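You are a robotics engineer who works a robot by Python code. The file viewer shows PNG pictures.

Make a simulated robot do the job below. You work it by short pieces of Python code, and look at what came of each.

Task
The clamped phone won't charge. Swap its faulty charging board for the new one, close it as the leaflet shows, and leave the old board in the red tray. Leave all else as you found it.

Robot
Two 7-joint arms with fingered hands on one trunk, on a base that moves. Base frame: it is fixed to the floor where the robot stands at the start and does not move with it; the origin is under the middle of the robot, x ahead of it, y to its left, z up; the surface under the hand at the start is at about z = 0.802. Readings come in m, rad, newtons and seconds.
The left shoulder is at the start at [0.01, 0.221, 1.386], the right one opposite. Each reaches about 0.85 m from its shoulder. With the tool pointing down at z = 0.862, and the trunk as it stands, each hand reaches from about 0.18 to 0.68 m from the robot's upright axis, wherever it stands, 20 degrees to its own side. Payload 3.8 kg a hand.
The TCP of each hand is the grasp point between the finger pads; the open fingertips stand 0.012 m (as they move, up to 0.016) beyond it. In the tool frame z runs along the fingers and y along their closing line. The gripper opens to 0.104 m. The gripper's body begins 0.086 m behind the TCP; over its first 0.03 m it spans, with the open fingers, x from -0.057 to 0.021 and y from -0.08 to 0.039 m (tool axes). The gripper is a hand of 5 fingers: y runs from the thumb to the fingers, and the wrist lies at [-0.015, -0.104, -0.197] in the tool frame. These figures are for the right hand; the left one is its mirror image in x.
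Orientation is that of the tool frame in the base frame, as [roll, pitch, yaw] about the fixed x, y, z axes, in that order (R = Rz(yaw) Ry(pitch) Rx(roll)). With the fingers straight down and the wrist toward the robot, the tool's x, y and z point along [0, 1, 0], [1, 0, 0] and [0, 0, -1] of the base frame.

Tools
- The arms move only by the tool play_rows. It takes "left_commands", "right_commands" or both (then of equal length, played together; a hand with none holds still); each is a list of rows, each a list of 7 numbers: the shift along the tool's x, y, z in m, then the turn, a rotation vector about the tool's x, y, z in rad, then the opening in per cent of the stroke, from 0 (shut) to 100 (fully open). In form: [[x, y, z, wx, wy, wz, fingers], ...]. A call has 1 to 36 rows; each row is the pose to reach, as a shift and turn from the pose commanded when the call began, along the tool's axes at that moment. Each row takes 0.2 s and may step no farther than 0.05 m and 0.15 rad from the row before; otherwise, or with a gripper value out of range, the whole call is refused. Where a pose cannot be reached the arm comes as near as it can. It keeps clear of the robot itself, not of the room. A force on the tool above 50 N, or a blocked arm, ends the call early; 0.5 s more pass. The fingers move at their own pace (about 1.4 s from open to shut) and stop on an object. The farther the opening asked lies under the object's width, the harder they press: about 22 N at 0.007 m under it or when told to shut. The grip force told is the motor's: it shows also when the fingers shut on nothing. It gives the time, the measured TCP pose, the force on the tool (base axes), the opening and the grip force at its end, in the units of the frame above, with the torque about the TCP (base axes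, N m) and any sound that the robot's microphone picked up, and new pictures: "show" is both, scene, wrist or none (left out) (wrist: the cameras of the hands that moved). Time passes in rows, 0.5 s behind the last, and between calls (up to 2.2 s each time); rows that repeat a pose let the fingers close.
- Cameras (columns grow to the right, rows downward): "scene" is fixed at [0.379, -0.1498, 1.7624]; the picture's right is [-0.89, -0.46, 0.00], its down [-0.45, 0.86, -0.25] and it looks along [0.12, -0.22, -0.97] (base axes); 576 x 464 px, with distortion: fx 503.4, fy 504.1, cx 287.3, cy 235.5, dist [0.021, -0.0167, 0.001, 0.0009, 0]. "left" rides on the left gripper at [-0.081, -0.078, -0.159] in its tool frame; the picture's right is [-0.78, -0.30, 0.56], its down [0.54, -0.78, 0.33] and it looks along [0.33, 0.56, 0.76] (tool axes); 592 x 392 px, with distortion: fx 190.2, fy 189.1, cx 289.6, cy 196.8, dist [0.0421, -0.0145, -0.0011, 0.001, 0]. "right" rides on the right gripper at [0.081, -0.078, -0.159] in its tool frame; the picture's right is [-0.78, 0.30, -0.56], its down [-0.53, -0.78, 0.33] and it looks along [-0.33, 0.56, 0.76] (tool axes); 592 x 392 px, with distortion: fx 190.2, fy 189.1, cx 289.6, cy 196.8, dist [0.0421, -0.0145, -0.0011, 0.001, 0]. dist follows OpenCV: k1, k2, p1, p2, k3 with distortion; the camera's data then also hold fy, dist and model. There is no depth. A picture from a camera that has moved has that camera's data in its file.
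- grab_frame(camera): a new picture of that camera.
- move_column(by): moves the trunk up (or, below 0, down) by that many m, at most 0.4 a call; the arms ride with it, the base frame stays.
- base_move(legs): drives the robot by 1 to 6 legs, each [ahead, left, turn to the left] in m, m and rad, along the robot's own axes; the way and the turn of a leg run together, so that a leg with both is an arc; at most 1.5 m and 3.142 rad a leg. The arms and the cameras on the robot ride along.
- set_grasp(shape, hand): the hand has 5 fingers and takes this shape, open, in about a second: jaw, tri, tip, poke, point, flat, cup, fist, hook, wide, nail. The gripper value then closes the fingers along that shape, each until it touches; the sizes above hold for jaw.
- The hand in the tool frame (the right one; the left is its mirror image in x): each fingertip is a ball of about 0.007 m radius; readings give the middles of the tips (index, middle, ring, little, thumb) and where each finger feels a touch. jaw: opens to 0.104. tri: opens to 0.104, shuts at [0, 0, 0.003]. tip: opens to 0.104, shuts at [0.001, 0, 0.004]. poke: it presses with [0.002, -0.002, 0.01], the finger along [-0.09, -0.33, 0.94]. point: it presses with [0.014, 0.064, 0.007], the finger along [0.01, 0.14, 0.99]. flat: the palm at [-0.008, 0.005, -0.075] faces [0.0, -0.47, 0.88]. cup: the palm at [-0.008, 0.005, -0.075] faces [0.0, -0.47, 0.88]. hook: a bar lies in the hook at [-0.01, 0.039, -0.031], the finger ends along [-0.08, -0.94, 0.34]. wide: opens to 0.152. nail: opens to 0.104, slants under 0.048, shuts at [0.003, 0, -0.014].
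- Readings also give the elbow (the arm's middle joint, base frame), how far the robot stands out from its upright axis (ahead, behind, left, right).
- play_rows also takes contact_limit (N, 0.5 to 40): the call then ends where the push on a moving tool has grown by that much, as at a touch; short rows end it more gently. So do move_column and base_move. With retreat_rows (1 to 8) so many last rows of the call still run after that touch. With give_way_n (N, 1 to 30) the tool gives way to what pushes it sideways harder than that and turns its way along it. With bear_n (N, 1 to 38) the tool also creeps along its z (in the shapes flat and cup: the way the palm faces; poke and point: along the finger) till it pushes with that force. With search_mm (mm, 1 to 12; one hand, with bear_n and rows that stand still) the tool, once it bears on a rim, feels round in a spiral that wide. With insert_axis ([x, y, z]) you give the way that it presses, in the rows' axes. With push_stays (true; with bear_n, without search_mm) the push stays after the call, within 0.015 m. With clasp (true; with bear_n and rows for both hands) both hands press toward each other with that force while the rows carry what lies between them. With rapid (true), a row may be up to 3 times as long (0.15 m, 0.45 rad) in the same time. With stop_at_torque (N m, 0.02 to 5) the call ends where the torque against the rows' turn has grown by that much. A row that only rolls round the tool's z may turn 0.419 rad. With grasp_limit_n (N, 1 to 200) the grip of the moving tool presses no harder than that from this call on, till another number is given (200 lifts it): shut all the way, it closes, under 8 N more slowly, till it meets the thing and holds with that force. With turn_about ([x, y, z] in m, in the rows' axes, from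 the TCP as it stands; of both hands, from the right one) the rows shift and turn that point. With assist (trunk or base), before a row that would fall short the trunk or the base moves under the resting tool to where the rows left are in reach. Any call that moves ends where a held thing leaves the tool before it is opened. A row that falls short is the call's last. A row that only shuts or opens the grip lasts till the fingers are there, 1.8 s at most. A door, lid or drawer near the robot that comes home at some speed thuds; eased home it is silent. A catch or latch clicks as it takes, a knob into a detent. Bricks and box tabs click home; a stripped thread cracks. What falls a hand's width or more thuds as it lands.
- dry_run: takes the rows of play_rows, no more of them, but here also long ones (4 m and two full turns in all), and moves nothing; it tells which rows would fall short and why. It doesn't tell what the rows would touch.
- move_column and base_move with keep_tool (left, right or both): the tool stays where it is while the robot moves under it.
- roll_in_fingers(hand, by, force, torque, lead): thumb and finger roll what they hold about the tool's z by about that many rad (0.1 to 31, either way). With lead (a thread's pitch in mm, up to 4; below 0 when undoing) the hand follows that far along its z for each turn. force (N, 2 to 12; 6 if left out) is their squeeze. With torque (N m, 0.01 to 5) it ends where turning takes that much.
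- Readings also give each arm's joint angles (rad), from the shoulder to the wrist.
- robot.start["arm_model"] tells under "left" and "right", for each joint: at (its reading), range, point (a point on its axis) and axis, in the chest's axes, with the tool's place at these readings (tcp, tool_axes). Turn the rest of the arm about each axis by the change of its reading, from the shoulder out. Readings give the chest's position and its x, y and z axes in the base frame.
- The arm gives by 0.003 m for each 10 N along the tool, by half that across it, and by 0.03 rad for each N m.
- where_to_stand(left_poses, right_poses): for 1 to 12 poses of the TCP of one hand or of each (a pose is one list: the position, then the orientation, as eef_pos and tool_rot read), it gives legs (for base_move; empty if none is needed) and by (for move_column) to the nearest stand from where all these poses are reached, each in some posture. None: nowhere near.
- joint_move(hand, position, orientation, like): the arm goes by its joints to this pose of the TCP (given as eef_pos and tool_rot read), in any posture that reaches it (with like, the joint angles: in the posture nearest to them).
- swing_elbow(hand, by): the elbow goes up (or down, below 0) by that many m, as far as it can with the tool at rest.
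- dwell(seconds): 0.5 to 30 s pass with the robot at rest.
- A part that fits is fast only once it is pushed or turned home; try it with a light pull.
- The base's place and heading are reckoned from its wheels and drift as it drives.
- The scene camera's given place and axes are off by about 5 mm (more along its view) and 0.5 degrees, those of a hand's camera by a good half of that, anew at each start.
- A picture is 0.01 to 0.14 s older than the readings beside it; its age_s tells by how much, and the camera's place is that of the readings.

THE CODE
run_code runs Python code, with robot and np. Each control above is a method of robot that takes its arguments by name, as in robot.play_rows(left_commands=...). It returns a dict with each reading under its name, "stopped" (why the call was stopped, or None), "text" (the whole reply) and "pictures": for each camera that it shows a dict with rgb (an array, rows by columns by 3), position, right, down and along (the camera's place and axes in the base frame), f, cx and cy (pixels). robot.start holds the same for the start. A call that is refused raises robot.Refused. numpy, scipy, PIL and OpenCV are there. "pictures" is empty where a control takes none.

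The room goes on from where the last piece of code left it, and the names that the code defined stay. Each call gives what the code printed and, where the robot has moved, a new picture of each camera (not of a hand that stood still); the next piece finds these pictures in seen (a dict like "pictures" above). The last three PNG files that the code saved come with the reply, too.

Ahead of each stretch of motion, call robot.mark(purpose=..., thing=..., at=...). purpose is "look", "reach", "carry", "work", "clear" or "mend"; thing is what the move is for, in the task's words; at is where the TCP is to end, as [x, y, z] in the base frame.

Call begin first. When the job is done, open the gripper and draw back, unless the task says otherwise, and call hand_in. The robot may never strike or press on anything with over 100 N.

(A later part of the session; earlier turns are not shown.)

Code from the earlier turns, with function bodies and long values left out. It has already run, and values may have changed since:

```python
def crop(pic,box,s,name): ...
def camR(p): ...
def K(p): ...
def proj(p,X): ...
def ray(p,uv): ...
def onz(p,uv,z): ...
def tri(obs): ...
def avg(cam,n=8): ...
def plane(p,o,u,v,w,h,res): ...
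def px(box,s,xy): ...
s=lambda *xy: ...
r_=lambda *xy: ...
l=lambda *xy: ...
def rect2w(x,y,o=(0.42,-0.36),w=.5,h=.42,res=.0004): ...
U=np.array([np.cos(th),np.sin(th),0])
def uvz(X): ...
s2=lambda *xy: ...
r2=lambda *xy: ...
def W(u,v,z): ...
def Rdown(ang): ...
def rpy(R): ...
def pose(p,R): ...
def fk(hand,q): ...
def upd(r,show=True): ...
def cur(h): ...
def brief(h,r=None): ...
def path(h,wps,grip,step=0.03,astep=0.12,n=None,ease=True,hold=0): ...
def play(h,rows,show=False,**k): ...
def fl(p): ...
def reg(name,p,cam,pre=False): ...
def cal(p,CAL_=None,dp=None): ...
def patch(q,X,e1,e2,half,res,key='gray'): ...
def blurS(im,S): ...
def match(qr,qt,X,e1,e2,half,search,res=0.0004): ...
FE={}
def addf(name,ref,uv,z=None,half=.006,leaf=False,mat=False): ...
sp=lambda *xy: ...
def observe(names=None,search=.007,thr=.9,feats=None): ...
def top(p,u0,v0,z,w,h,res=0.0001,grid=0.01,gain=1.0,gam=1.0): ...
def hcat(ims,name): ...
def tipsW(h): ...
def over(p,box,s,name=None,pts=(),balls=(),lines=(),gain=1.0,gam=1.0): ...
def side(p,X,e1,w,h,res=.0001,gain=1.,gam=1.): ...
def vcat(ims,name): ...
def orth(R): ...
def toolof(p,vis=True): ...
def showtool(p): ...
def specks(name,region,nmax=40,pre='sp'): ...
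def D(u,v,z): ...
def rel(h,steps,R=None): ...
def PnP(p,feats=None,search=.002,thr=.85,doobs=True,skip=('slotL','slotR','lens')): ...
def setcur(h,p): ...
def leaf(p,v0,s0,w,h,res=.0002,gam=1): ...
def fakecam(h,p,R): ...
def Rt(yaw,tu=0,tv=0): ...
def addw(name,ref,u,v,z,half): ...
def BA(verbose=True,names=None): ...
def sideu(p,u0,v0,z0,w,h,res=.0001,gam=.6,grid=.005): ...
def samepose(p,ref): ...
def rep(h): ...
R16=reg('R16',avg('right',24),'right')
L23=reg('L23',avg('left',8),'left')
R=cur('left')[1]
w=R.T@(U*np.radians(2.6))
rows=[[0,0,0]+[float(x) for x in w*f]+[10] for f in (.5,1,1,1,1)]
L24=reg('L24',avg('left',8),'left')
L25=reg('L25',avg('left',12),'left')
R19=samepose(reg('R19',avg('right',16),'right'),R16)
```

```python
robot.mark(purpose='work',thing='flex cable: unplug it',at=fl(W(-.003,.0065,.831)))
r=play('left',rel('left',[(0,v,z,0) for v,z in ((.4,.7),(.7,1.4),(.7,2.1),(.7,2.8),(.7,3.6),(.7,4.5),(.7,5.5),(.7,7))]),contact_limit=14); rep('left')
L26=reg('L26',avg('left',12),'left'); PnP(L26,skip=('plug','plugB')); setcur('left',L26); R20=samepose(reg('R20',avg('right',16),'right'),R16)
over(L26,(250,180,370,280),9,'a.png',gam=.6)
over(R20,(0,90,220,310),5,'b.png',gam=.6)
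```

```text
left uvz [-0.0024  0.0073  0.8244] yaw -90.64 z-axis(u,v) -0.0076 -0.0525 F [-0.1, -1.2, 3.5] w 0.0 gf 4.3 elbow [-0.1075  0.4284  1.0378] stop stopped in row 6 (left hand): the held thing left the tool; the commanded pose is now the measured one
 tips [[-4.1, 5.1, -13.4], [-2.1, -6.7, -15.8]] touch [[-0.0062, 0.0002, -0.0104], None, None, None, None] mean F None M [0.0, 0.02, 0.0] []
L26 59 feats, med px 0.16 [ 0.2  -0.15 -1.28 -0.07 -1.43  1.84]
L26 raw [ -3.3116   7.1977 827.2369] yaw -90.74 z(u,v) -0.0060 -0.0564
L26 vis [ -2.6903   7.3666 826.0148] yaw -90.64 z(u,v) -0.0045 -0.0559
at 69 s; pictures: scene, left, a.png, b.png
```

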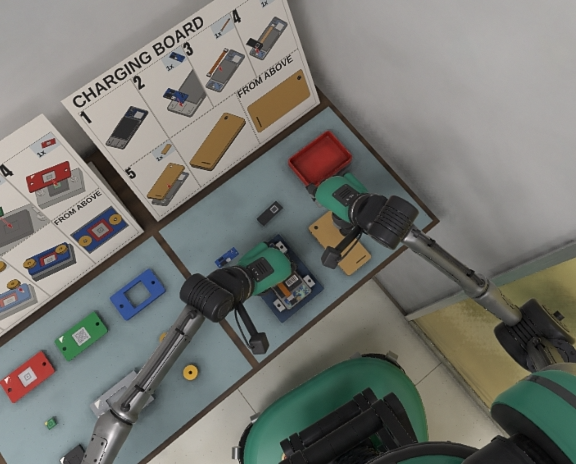

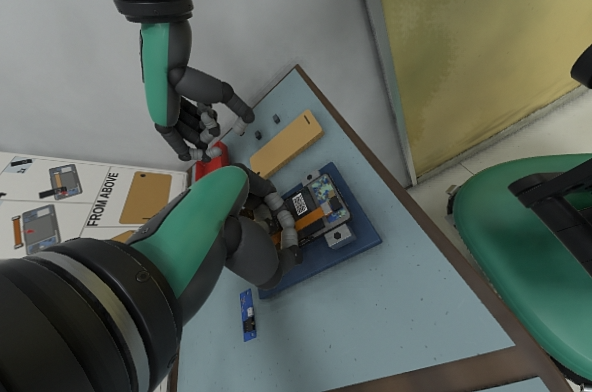

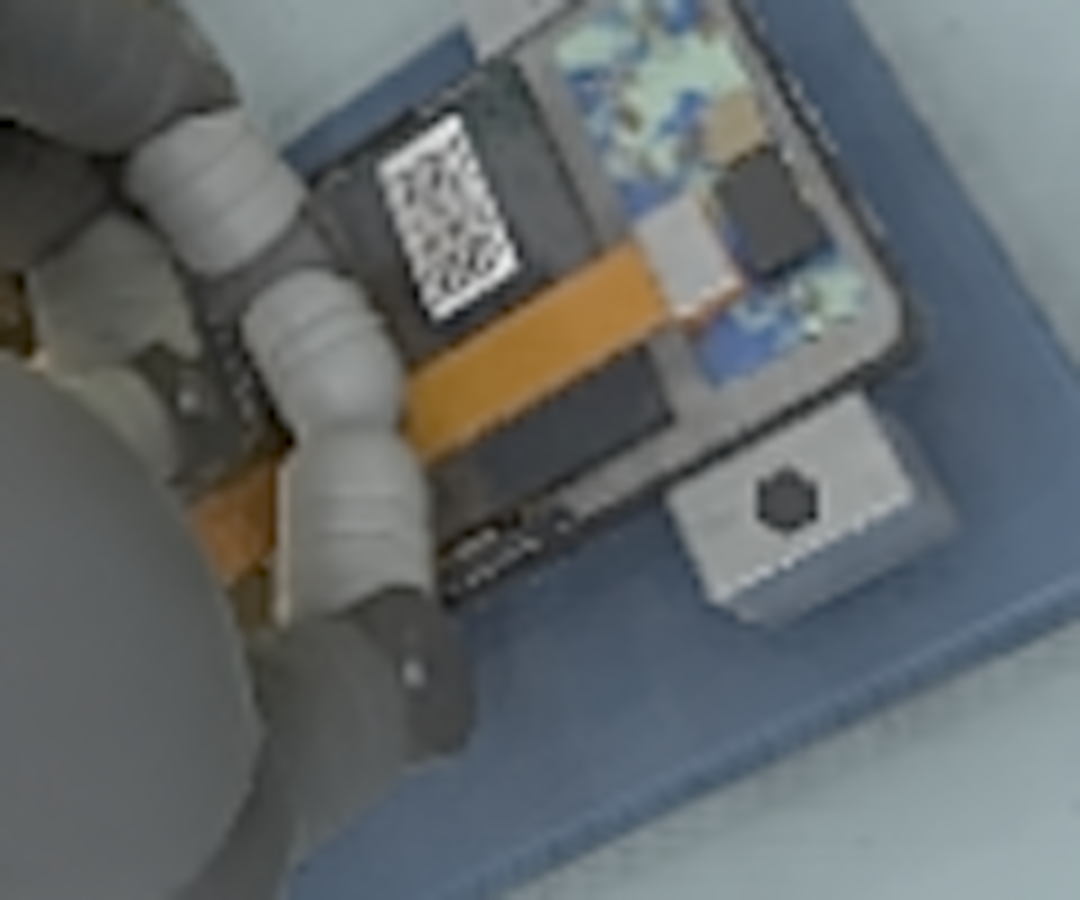

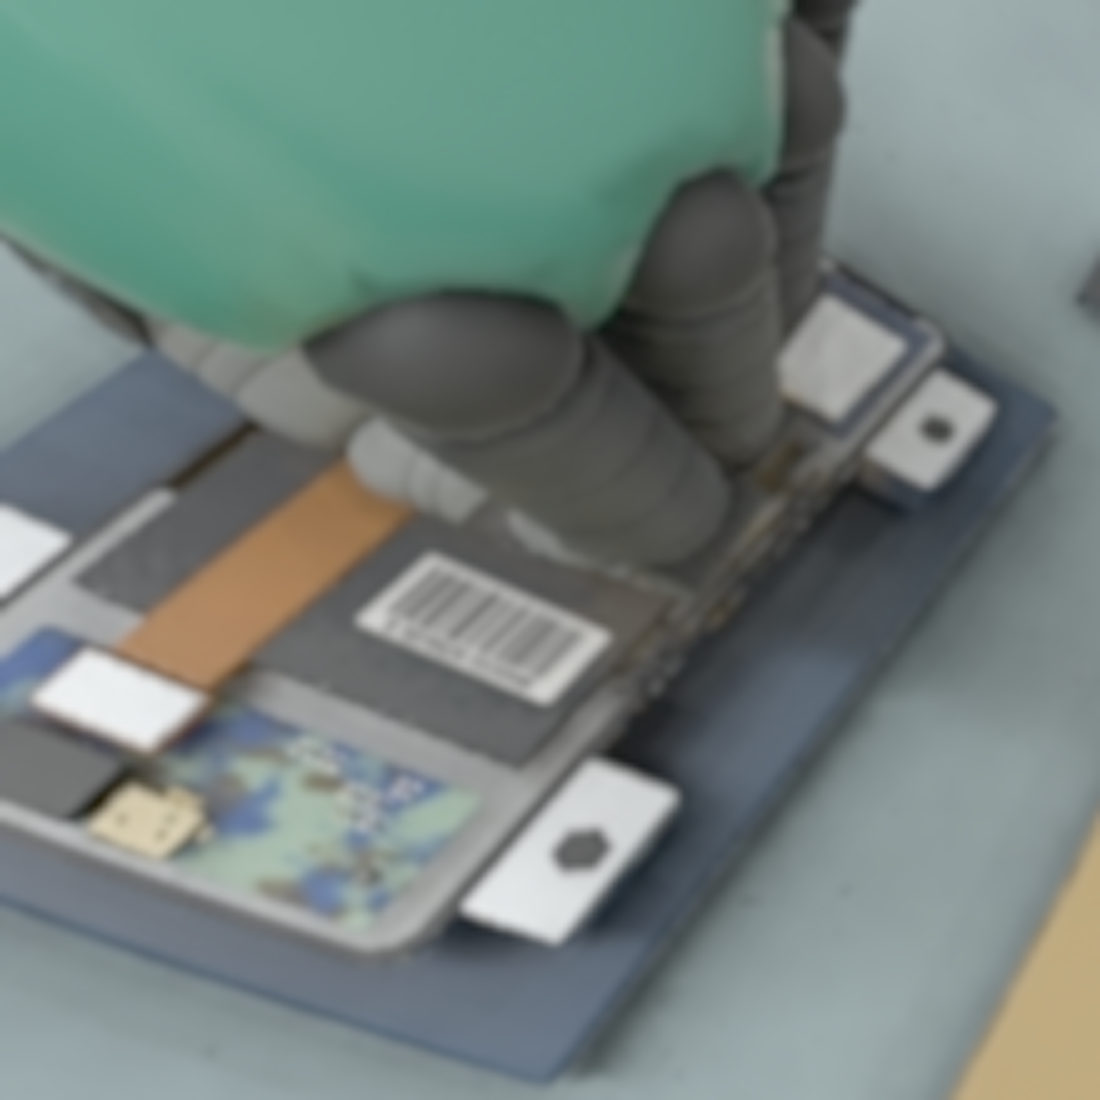

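```python
robot.mark(purpose='mend',thing='flex cable: grip it anew, harder',at=fl(W(-.0028,.0064,.8246)))
r=play('left',rel('left',[(0,-.3,1.8,5),(0,-.7,2,10),(0,-.7,2,10),(0,-.7,1.2,10)]),grasp_limit_n=200); rep('left')
r=play('left',rel('left',[(0,0,0,10)]*4),bear_n=3.5); rep('left')
L27=reg('L27',avg('left',8),'left'); PnP(L27,skip=()); setcur('left',L27); print(uvz(tipsW('left'))[[0,4]]*1e3)
over(L27,(250,180,370,280),9,'a.png',gam=.6)
```

```text
left uvz [-0.0025  0.0067  0.8248] yaw -90.64 z-axis(u,v) -0.0076 -0.0525 F [0.7, 1.0, -0.8] w 0.009 gf 0.0 elbow [-0.1075  0.4284  1.0378] stop None
 tips [[-2.8, 12.3, -12.9], [-3.7, -12.9, -14.7]] touch None mean F None M [0.01, 0.01, 0.0] []
left uvz [-0.002   0.0061  0.8259] yaw -90.64 z-axis(u,v) -0.0076 -0.0525 F [-0.1, 2.6, 3.6] w 0.0094 gf 0.1 elbow [-0.1059  0.4257  1.0349] stop None
 tips [[-2.8, 12.3, -12.9], [-3.7, -12.9, -14.7]] touch [[-0.0063, 0.0089, -0.0063], None, None, None, [-0.0019, -0.0132, -0.0077]] mean F [0.05, 0.77, 2.11] M [0.03, 0.0, -0.01] []
L27 75 feats, med px 0.17 [ 0.65  0.06 -0.18 -0.09  1.02  0.34]
L27 raw [ -2.8777   6.5093 825.2205] yaw -90.66 z(u,v) -0.0033 -0.0550
L27 vis [ -2.4194   6.7666 825.0144] yaw -90.64 z(u,v) -0.0042 -0.0555
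[[ -5.3028  -4.7661 838.5873]
 [ -5.9141  20.5036 838.9884]]
at 72 s; pictures: scene, left, a.png
```

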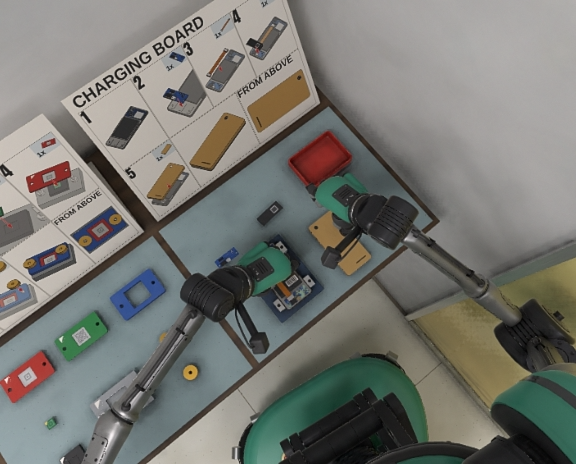

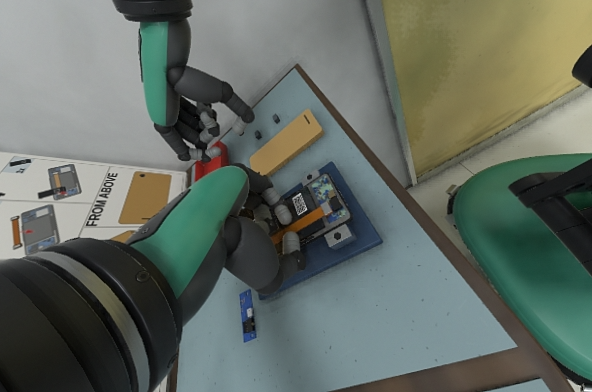

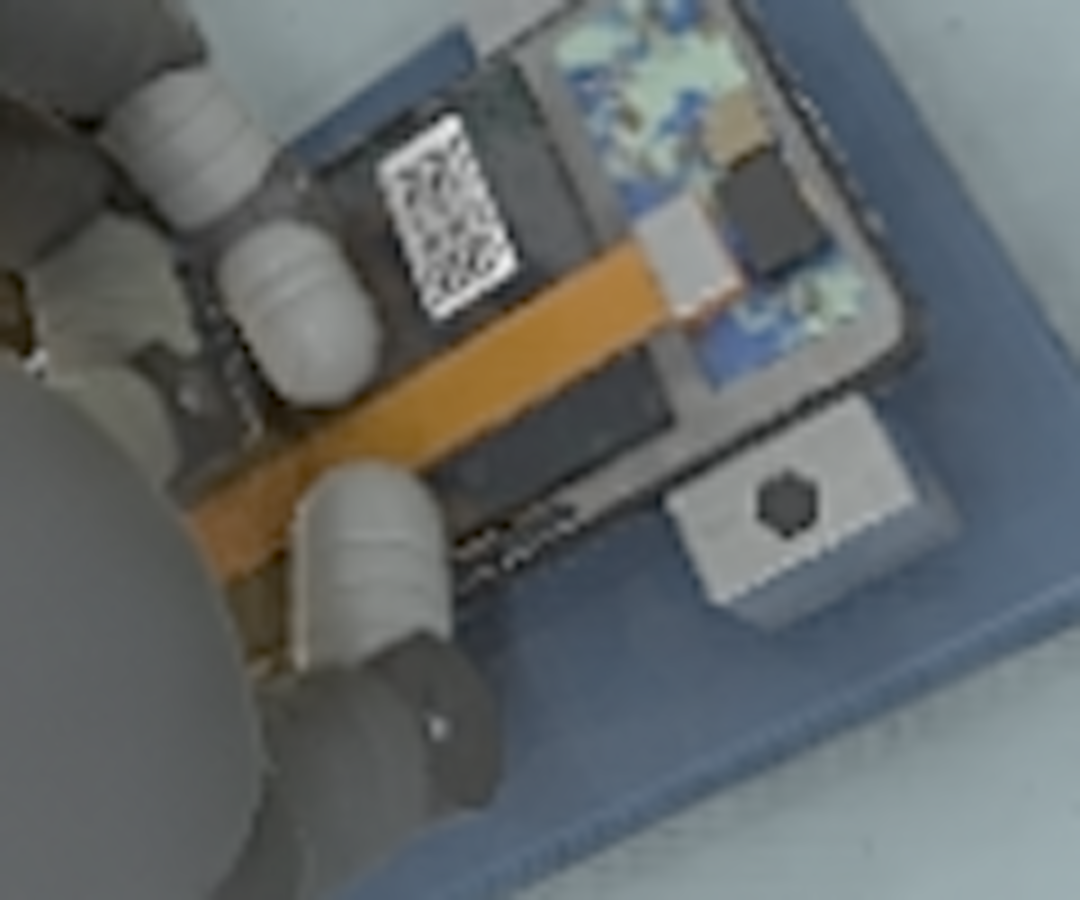

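```python
r=play('left',rel('left',[(0,0,0,0)]*5),bear_n=4,grasp_limit_n=18); rep('left')
L28=reg('L28',avg('left',12),'left'); PnP(L28,skip=()); setcur('left',L28); print(uvz(tipsW('left'))[[0,4]]*1e3)
over(L28,(250,180,370,280),9,'a.png',gam=.6)
```

```text
left uvz [-0.003   0.0061  0.8252] yaw -90.76 z-axis(u,v) -0.0057 -0.0545 F [-0.4, 1.2, 4.4] w 0.0 gf 13.5 elbow [-0.1059  0.4257  1.0349] stop stopped in row 5 (left hand): the held thing left the tool; the commanded pose is now the measured one
 tips [[-4.0, 4.9, -13.5], [-1.4, -7.0, -13.5]] touch None mean F [-0.15, 0.1, 3.01] M [0.03, 0.04, 0.03] ['heard: pop']
L28 75 feats, med px 0.16 [-0.5   0.46  0.16 -1.63  0.62  1.55]
L28 raw [ -2.4399   5.9061 825.2574] yaw -90.74 z(u,v) -0.0045 -0.0553
L28 vis [ -2.9313   5.9843 825.5841] yaw -90.65 z(u,v) -0.0043 -0.0570
[[ -6.9289   1.9088 839.3561]
 [ -4.1935  13.7585 838.6676]]
at 73 s; pictures: scene, left, a.png
```

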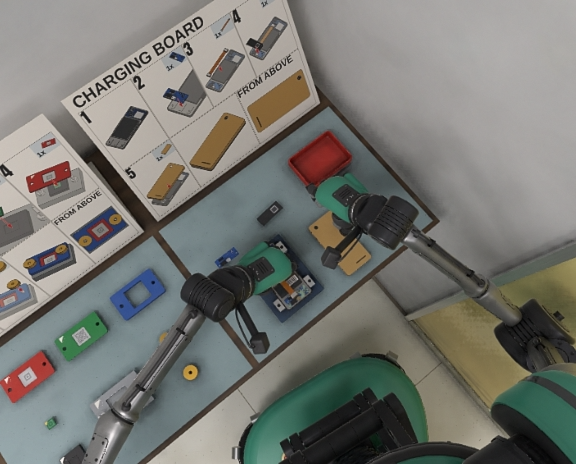

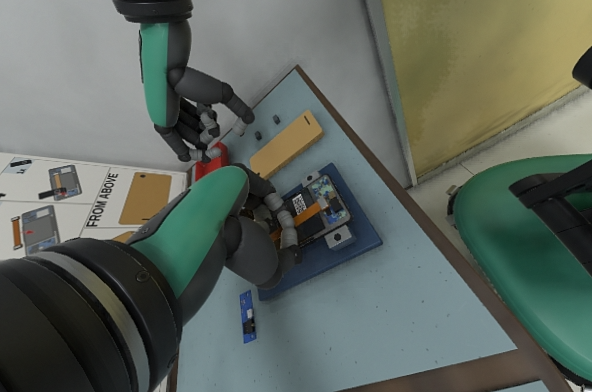

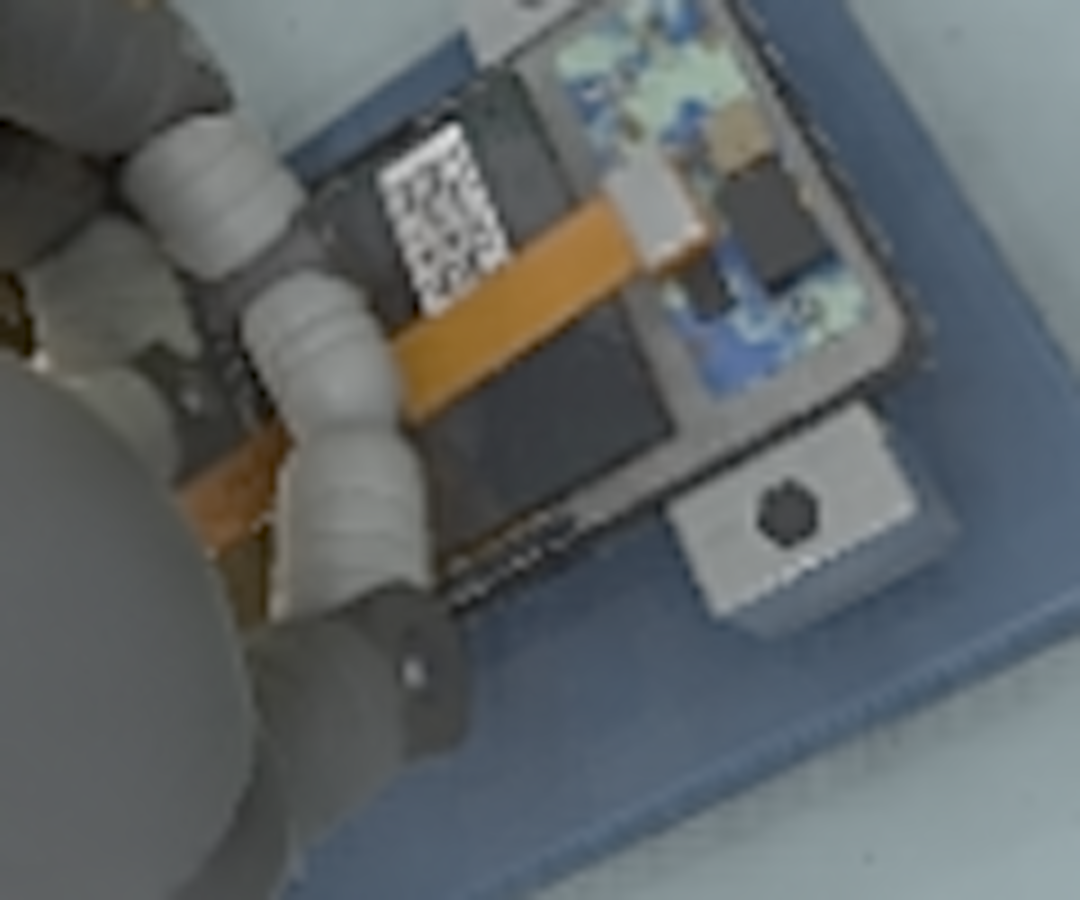

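```python
for k in('plug','plugB'): FE[k]['gone']=True
R21=samepose(reg('R21',avg('right',24),'right'),R16); S4=reg('S4',avg('scene',16),'scene')
over(R21,(0,90,220,310),5,'a.png',gam=.6)
vcat([top(p,-.036,-.004,.834,.075,.056,.0001,grid=.005,gam=.6) for p in (L28,R21)],'b.png')
over(S4,(235,225,330,325),10,'c.png',gam=.6)
```

```text
at 73 s; pictures: a.png, b.png, c.png
```

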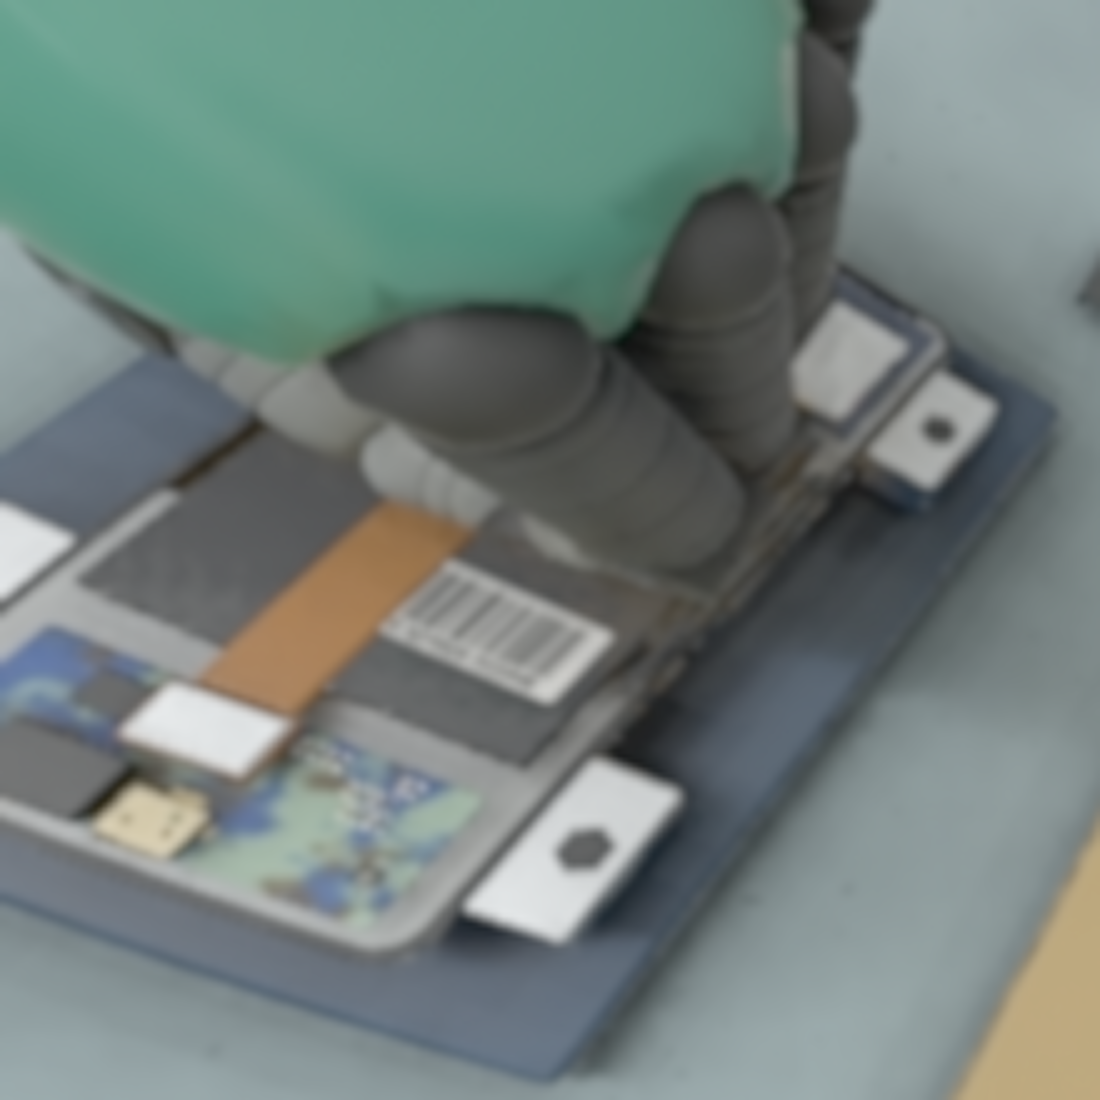

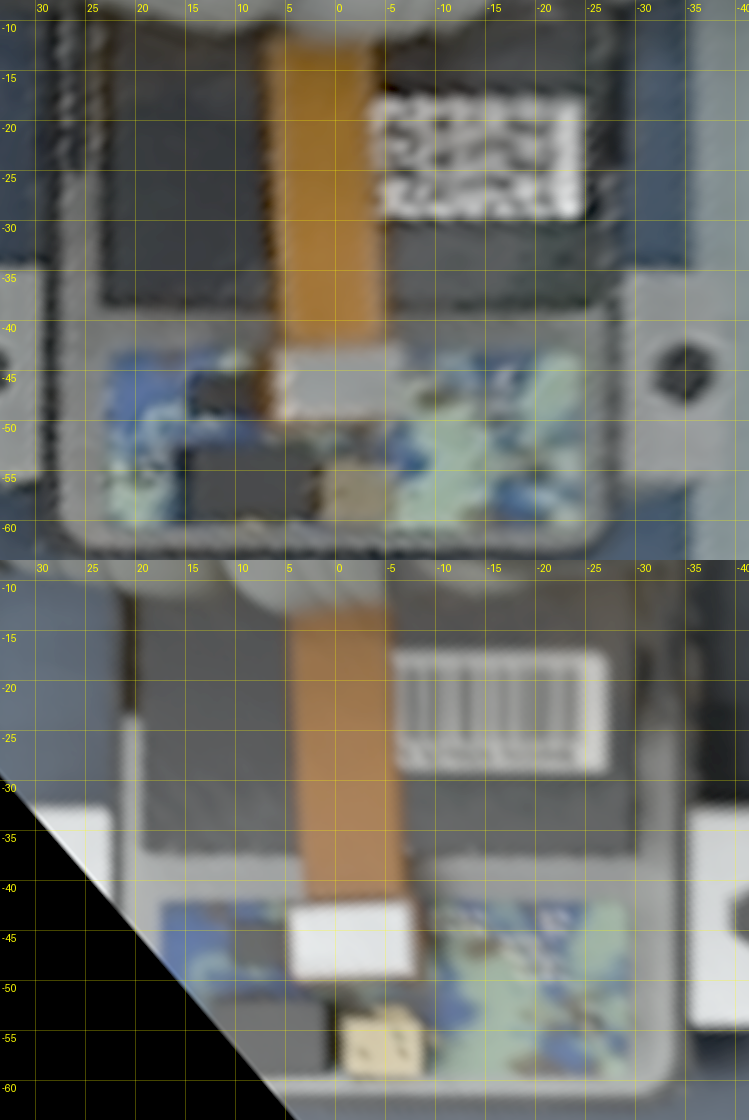

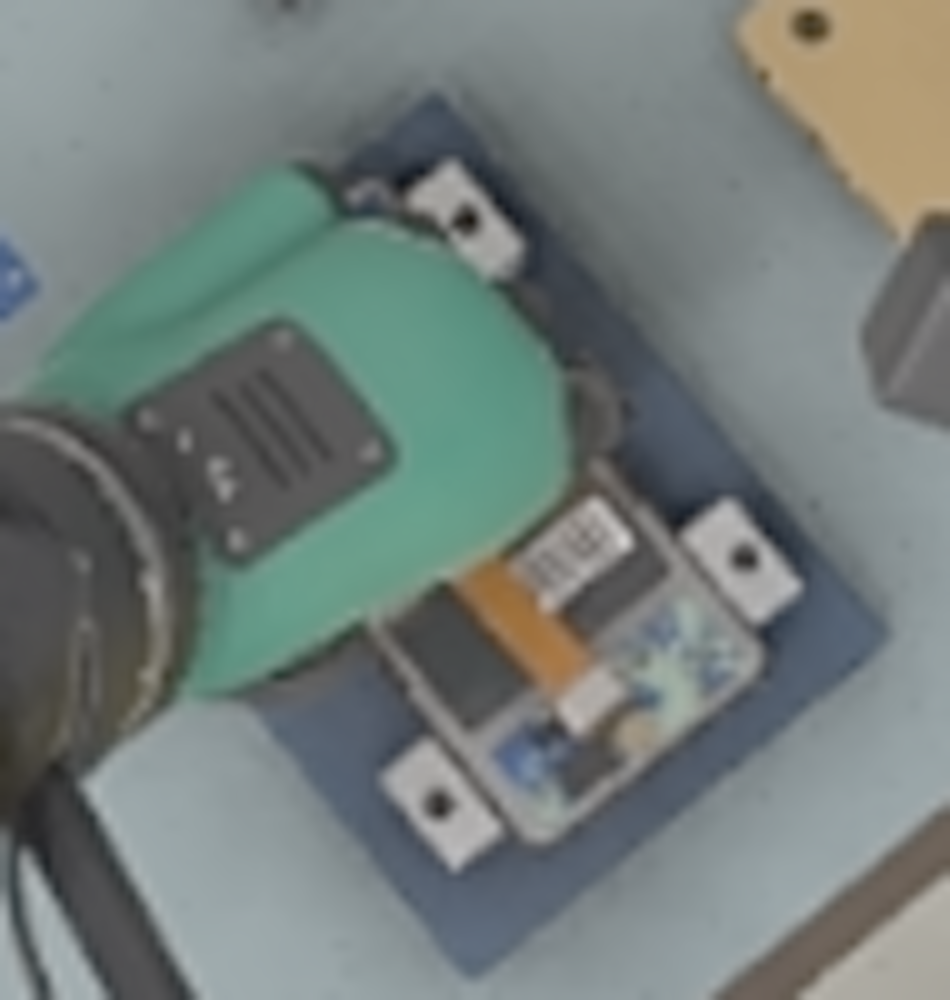

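```python
robot.mark(purpose='mend',thing='flex cable: pick it up where it now lies',at=fl(W(-.0028,.0006,.828)))
r=play('left',rel('left',[(0,0,2,0,0),(0,0,4,0,0),(0,-2,4.6,10,1.2),(0,-4.5,4.6,10,2.6),(0,-5.4,4,10,3.1),(0,-5.4,4,10,3.1)]),grasp_limit_n=5); rep('left')
L29=reg('L29',avg('left',12),'left'); PnP(L29,skip=('barL',)); setcur('left',L29); print(uvz(tipsW('left'))[[0,4]]*1e3)
R22=samepose(reg('R22',avg('right',16),'right'),R16)
over(L29,(250,180,370,280),9,'a.png',gam=.6)
hcat([top(p,-.017,.002,.8326,.04,.076,.00008,grid=.005,gam=.6) for p in (L29,R22)],'b.png')
```

```text
left uvz [-0.0036 -0.      0.8257] yaw -87.61 z-axis(u,v) -0.0038 -0.0528 F [0.3, -0.9, -0.7] w 0.0102 gf 0.0 elbow [-0.106   0.4216  1.038 ] stop None
 tips [[-2.7, 12.4, -13.3], [-1.9, -13.1, -15.1]] touch None mean F None M [0.04, 0.0, 0.03] []
L29 66 feats, med px 0.14 [-0.29  0.12 -0.38 -0.73 -1.05  0.53]
L29 raw [ -2.9562   0.1819 827.3518] yaw -87.60 z(u,v) -0.0057 -0.0537
L29 vis [ -3.0205   0.1803 827.1021] yaw -87.57 z(u,v) -0.0045 -0.0539
[[ -5.1342 -11.5867 841.0667]
 [ -5.4057  13.9843 841.4893]]
at 75 s; pictures: scene, left, a.png, b.png
```

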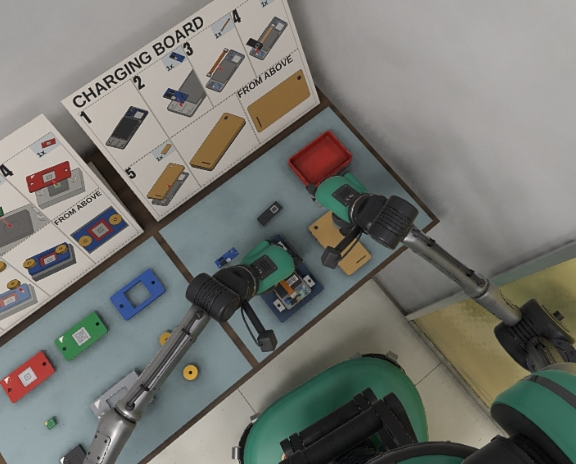

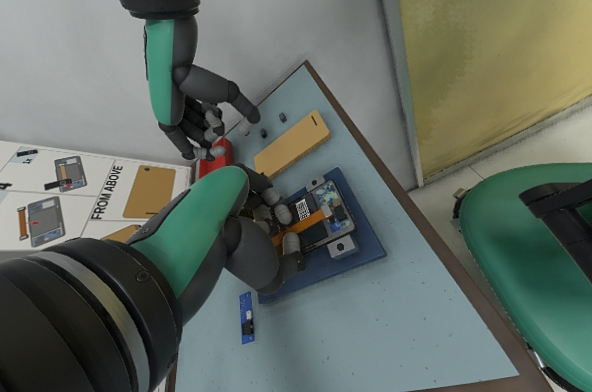

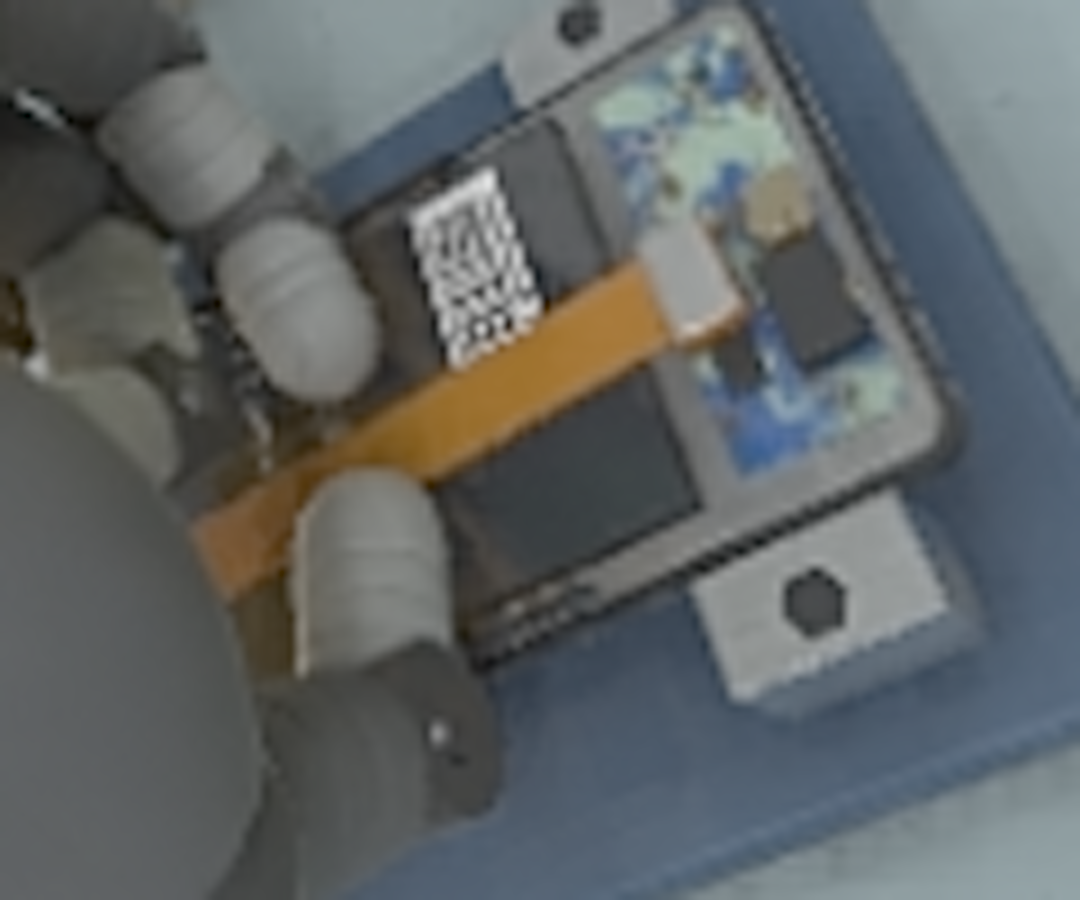

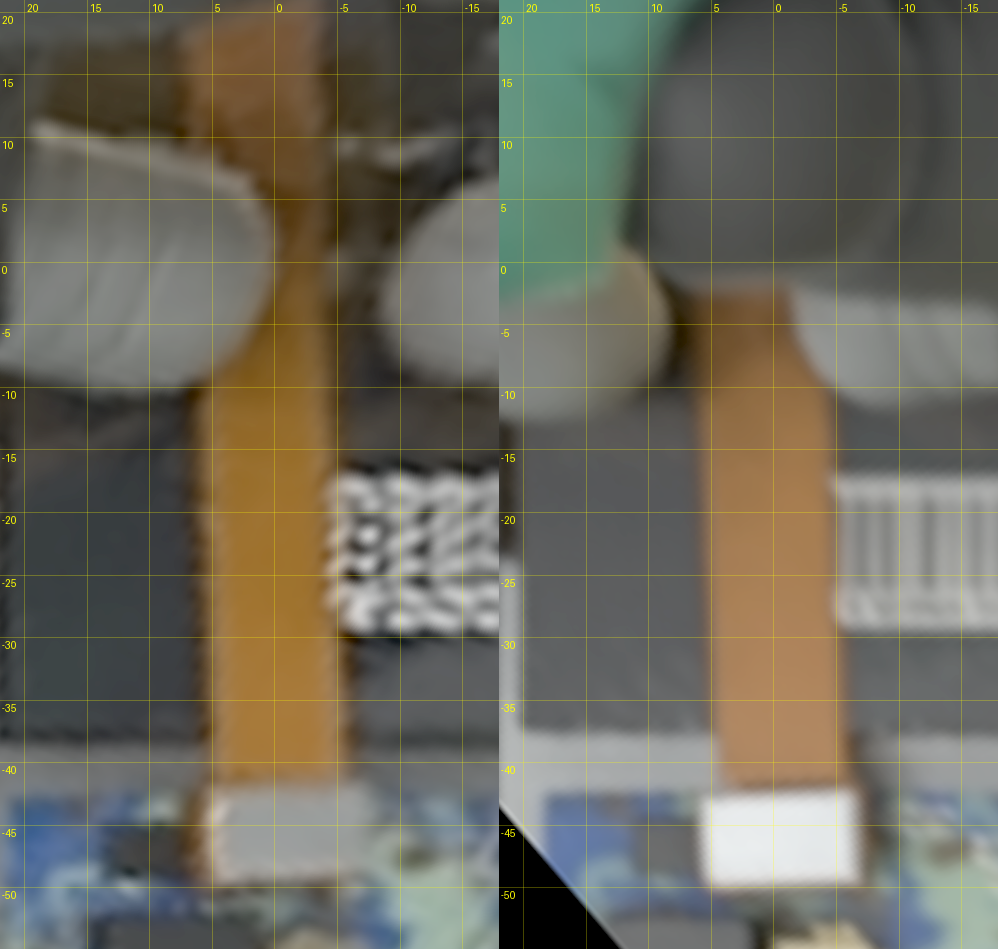

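```python
r=play('left',rel('left',[(0,0,0,10)]*6),bear_n=3.2); rep('left')
r=play('left',rel('left',[(0,0,0,0)]*4),bear_n=3.2,grasp_limit_n=4.5); rep('left')
L30=reg('L30',avg('left',12),'left'); PnP(L30,skip=('barL',)); setcur('left',L30); print(uvz(tipsW('left'))[[0,4]]*1e3)
R23=samepose(reg('R23',avg('right',16),'right'),R16)
over(L30,(250,180,370,280),9,'a.png',gam=.6)
hcat([top(p,-.017,.002,.8326,.04,.076,.00008,grid=.005,gam=.6) for p in (L30,R23)],'b.png')
```

```text
left uvz [-0.0011  0.0008  0.8238] yaw -87.67 z-axis(u,v) -0.0029 -0.0517 F [-0.2, 1.4, 3.3] w 0.0114 gf 0.0 elbow [-0.1088  0.4214  1.0378] stop None
 tips [[-3.1, 12.9, -14.2], [-1.9, -13.1, -15.1]] touch [[-0.0063, 0.0078, -0.0071], None, None, None, [-0.0022, -0.0133, -0.0075]] mean F [0.21, 0.8, 2.04] M [0.01, -0.02, 0.01] []
left uvz [-0.0022 -0.0002  0.824 ] yaw -87.61 z-axis(u,v) -0.0039 -0.0518 F [0.3, -0.1, 1.8] w 0.0026 gf 4.6 elbow [-0.1089  0.4203  1.0342] stop None
 tips [[-5.1, 5.5, -14.5], [-3.5, -9.7, -16.4]] touch [[-0.0065, 0.0041, -0.0087], None, None, None, [0.0001, -0.0041, -0.011]] mean F [-0.09, -0.11, 2.37] M [0.01, -0.01, 0.02] []
L30 69 feats, med px 0.17 [ 0.24 -0.5  -0.57 -0.58  0.47  0.68]
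L30 raw [ -3.38     0.389  824.4618] yaw -87.62 z(u,v) -0.0029 -0.0534
L30 vis [ -2.9301  -0.0295 823.9334] yaw -87.58 z(u,v) -0.0031 -0.0541
[[ -7.7494  -4.9459 838.7358]
 [ -6.7847  10.3883 839.8051]]
at 77 s; pictures: scene, left, a.png, b.png
```

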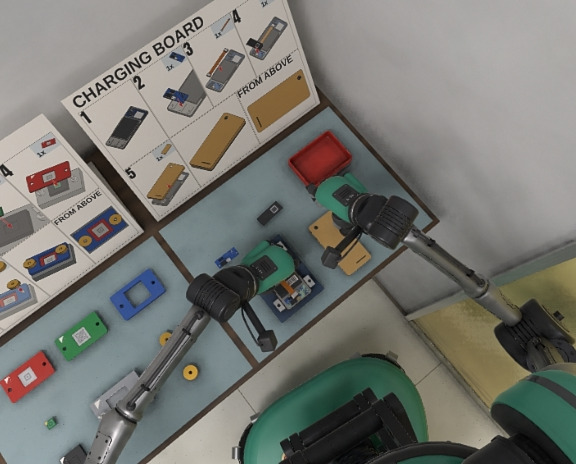

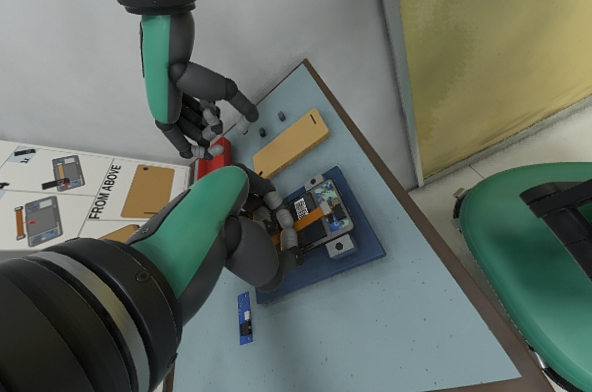

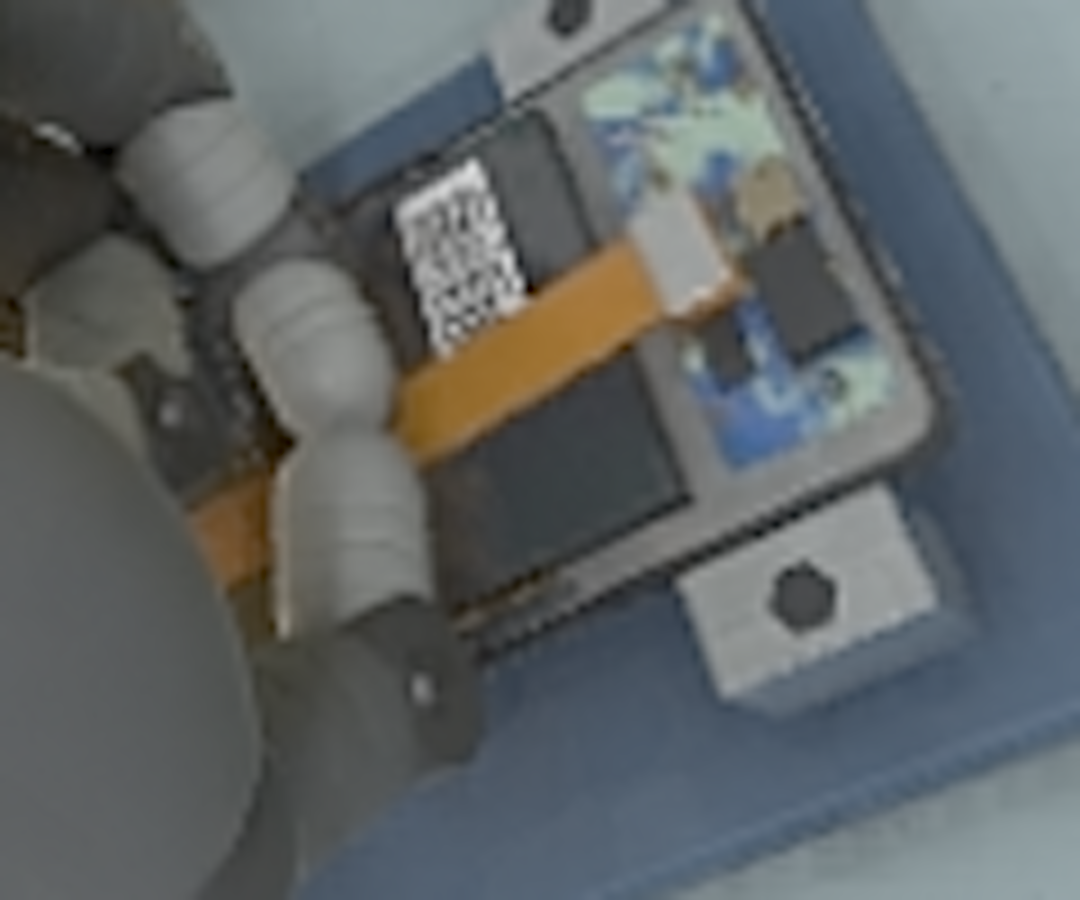

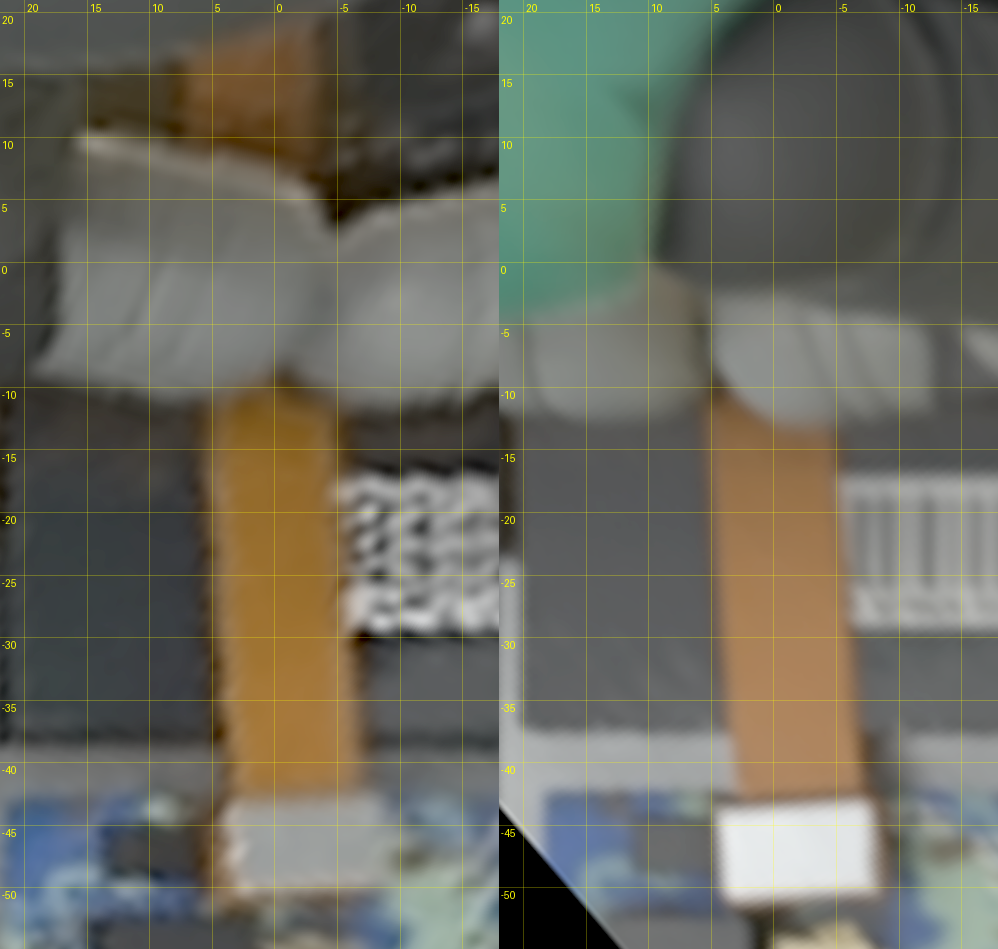

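```python
robot.mark(purpose='carry',thing='flex cable, lifted off the phone',at=fl(W(-.003,0,.831)))
r=play('left',rel('left',[(0,0,z,0) for z in (1,2.5,4.5,6.5,7.5)])); rep('left')
L31=reg('L31',avg('left',12),'left'); PnP(L31,skip=('barL',)); setcur('left',L31); print(uvz(tipsW('left'))[[0,4]]*1e3)
R24=samepose(reg('R24',avg('right',16),'right'),R16)
over(L31,(250,180,370,280),9,'a.png',gam=.6)
over(R24,(0,90,220,310),5,'b.png',gam=.6)
```

```text
left uvz [-0.0022  0.0013  0.8258] yaw -87.61 z-axis(u,v) -0.0039 -0.0518 F [0.7, -1.0, -0.1] w 0.0 gf 4.1 elbow [-0.109   0.423   1.0357] stop stopped in row 4 (left hand): the held thing left the tool; the commanded pose is now the measured one
 tips [[-3.9, 3.7, -14.3], [-2.0, -7.4, -15.9]] touch None mean F None M [0.03, 0.03, 0.02] []
L31 66 feats, med px 0.16 [-0.95  0.05  0.14 -1.12 -0.1   0.86]
L31 raw [ -1.7764   0.6321 825.7359] yaw -87.64 z(u,v) -0.0043 -0.0532
L31 vis [ -2.5157   0.2155 826.0008] yaw -87.59 z(u,v) -0.0037 -0.0542
[[ -6.2037  -2.8629 840.5029]
 [ -4.7646   8.377  841.4896]]
at 79 s; pictures: scene, a.png, b.png
```

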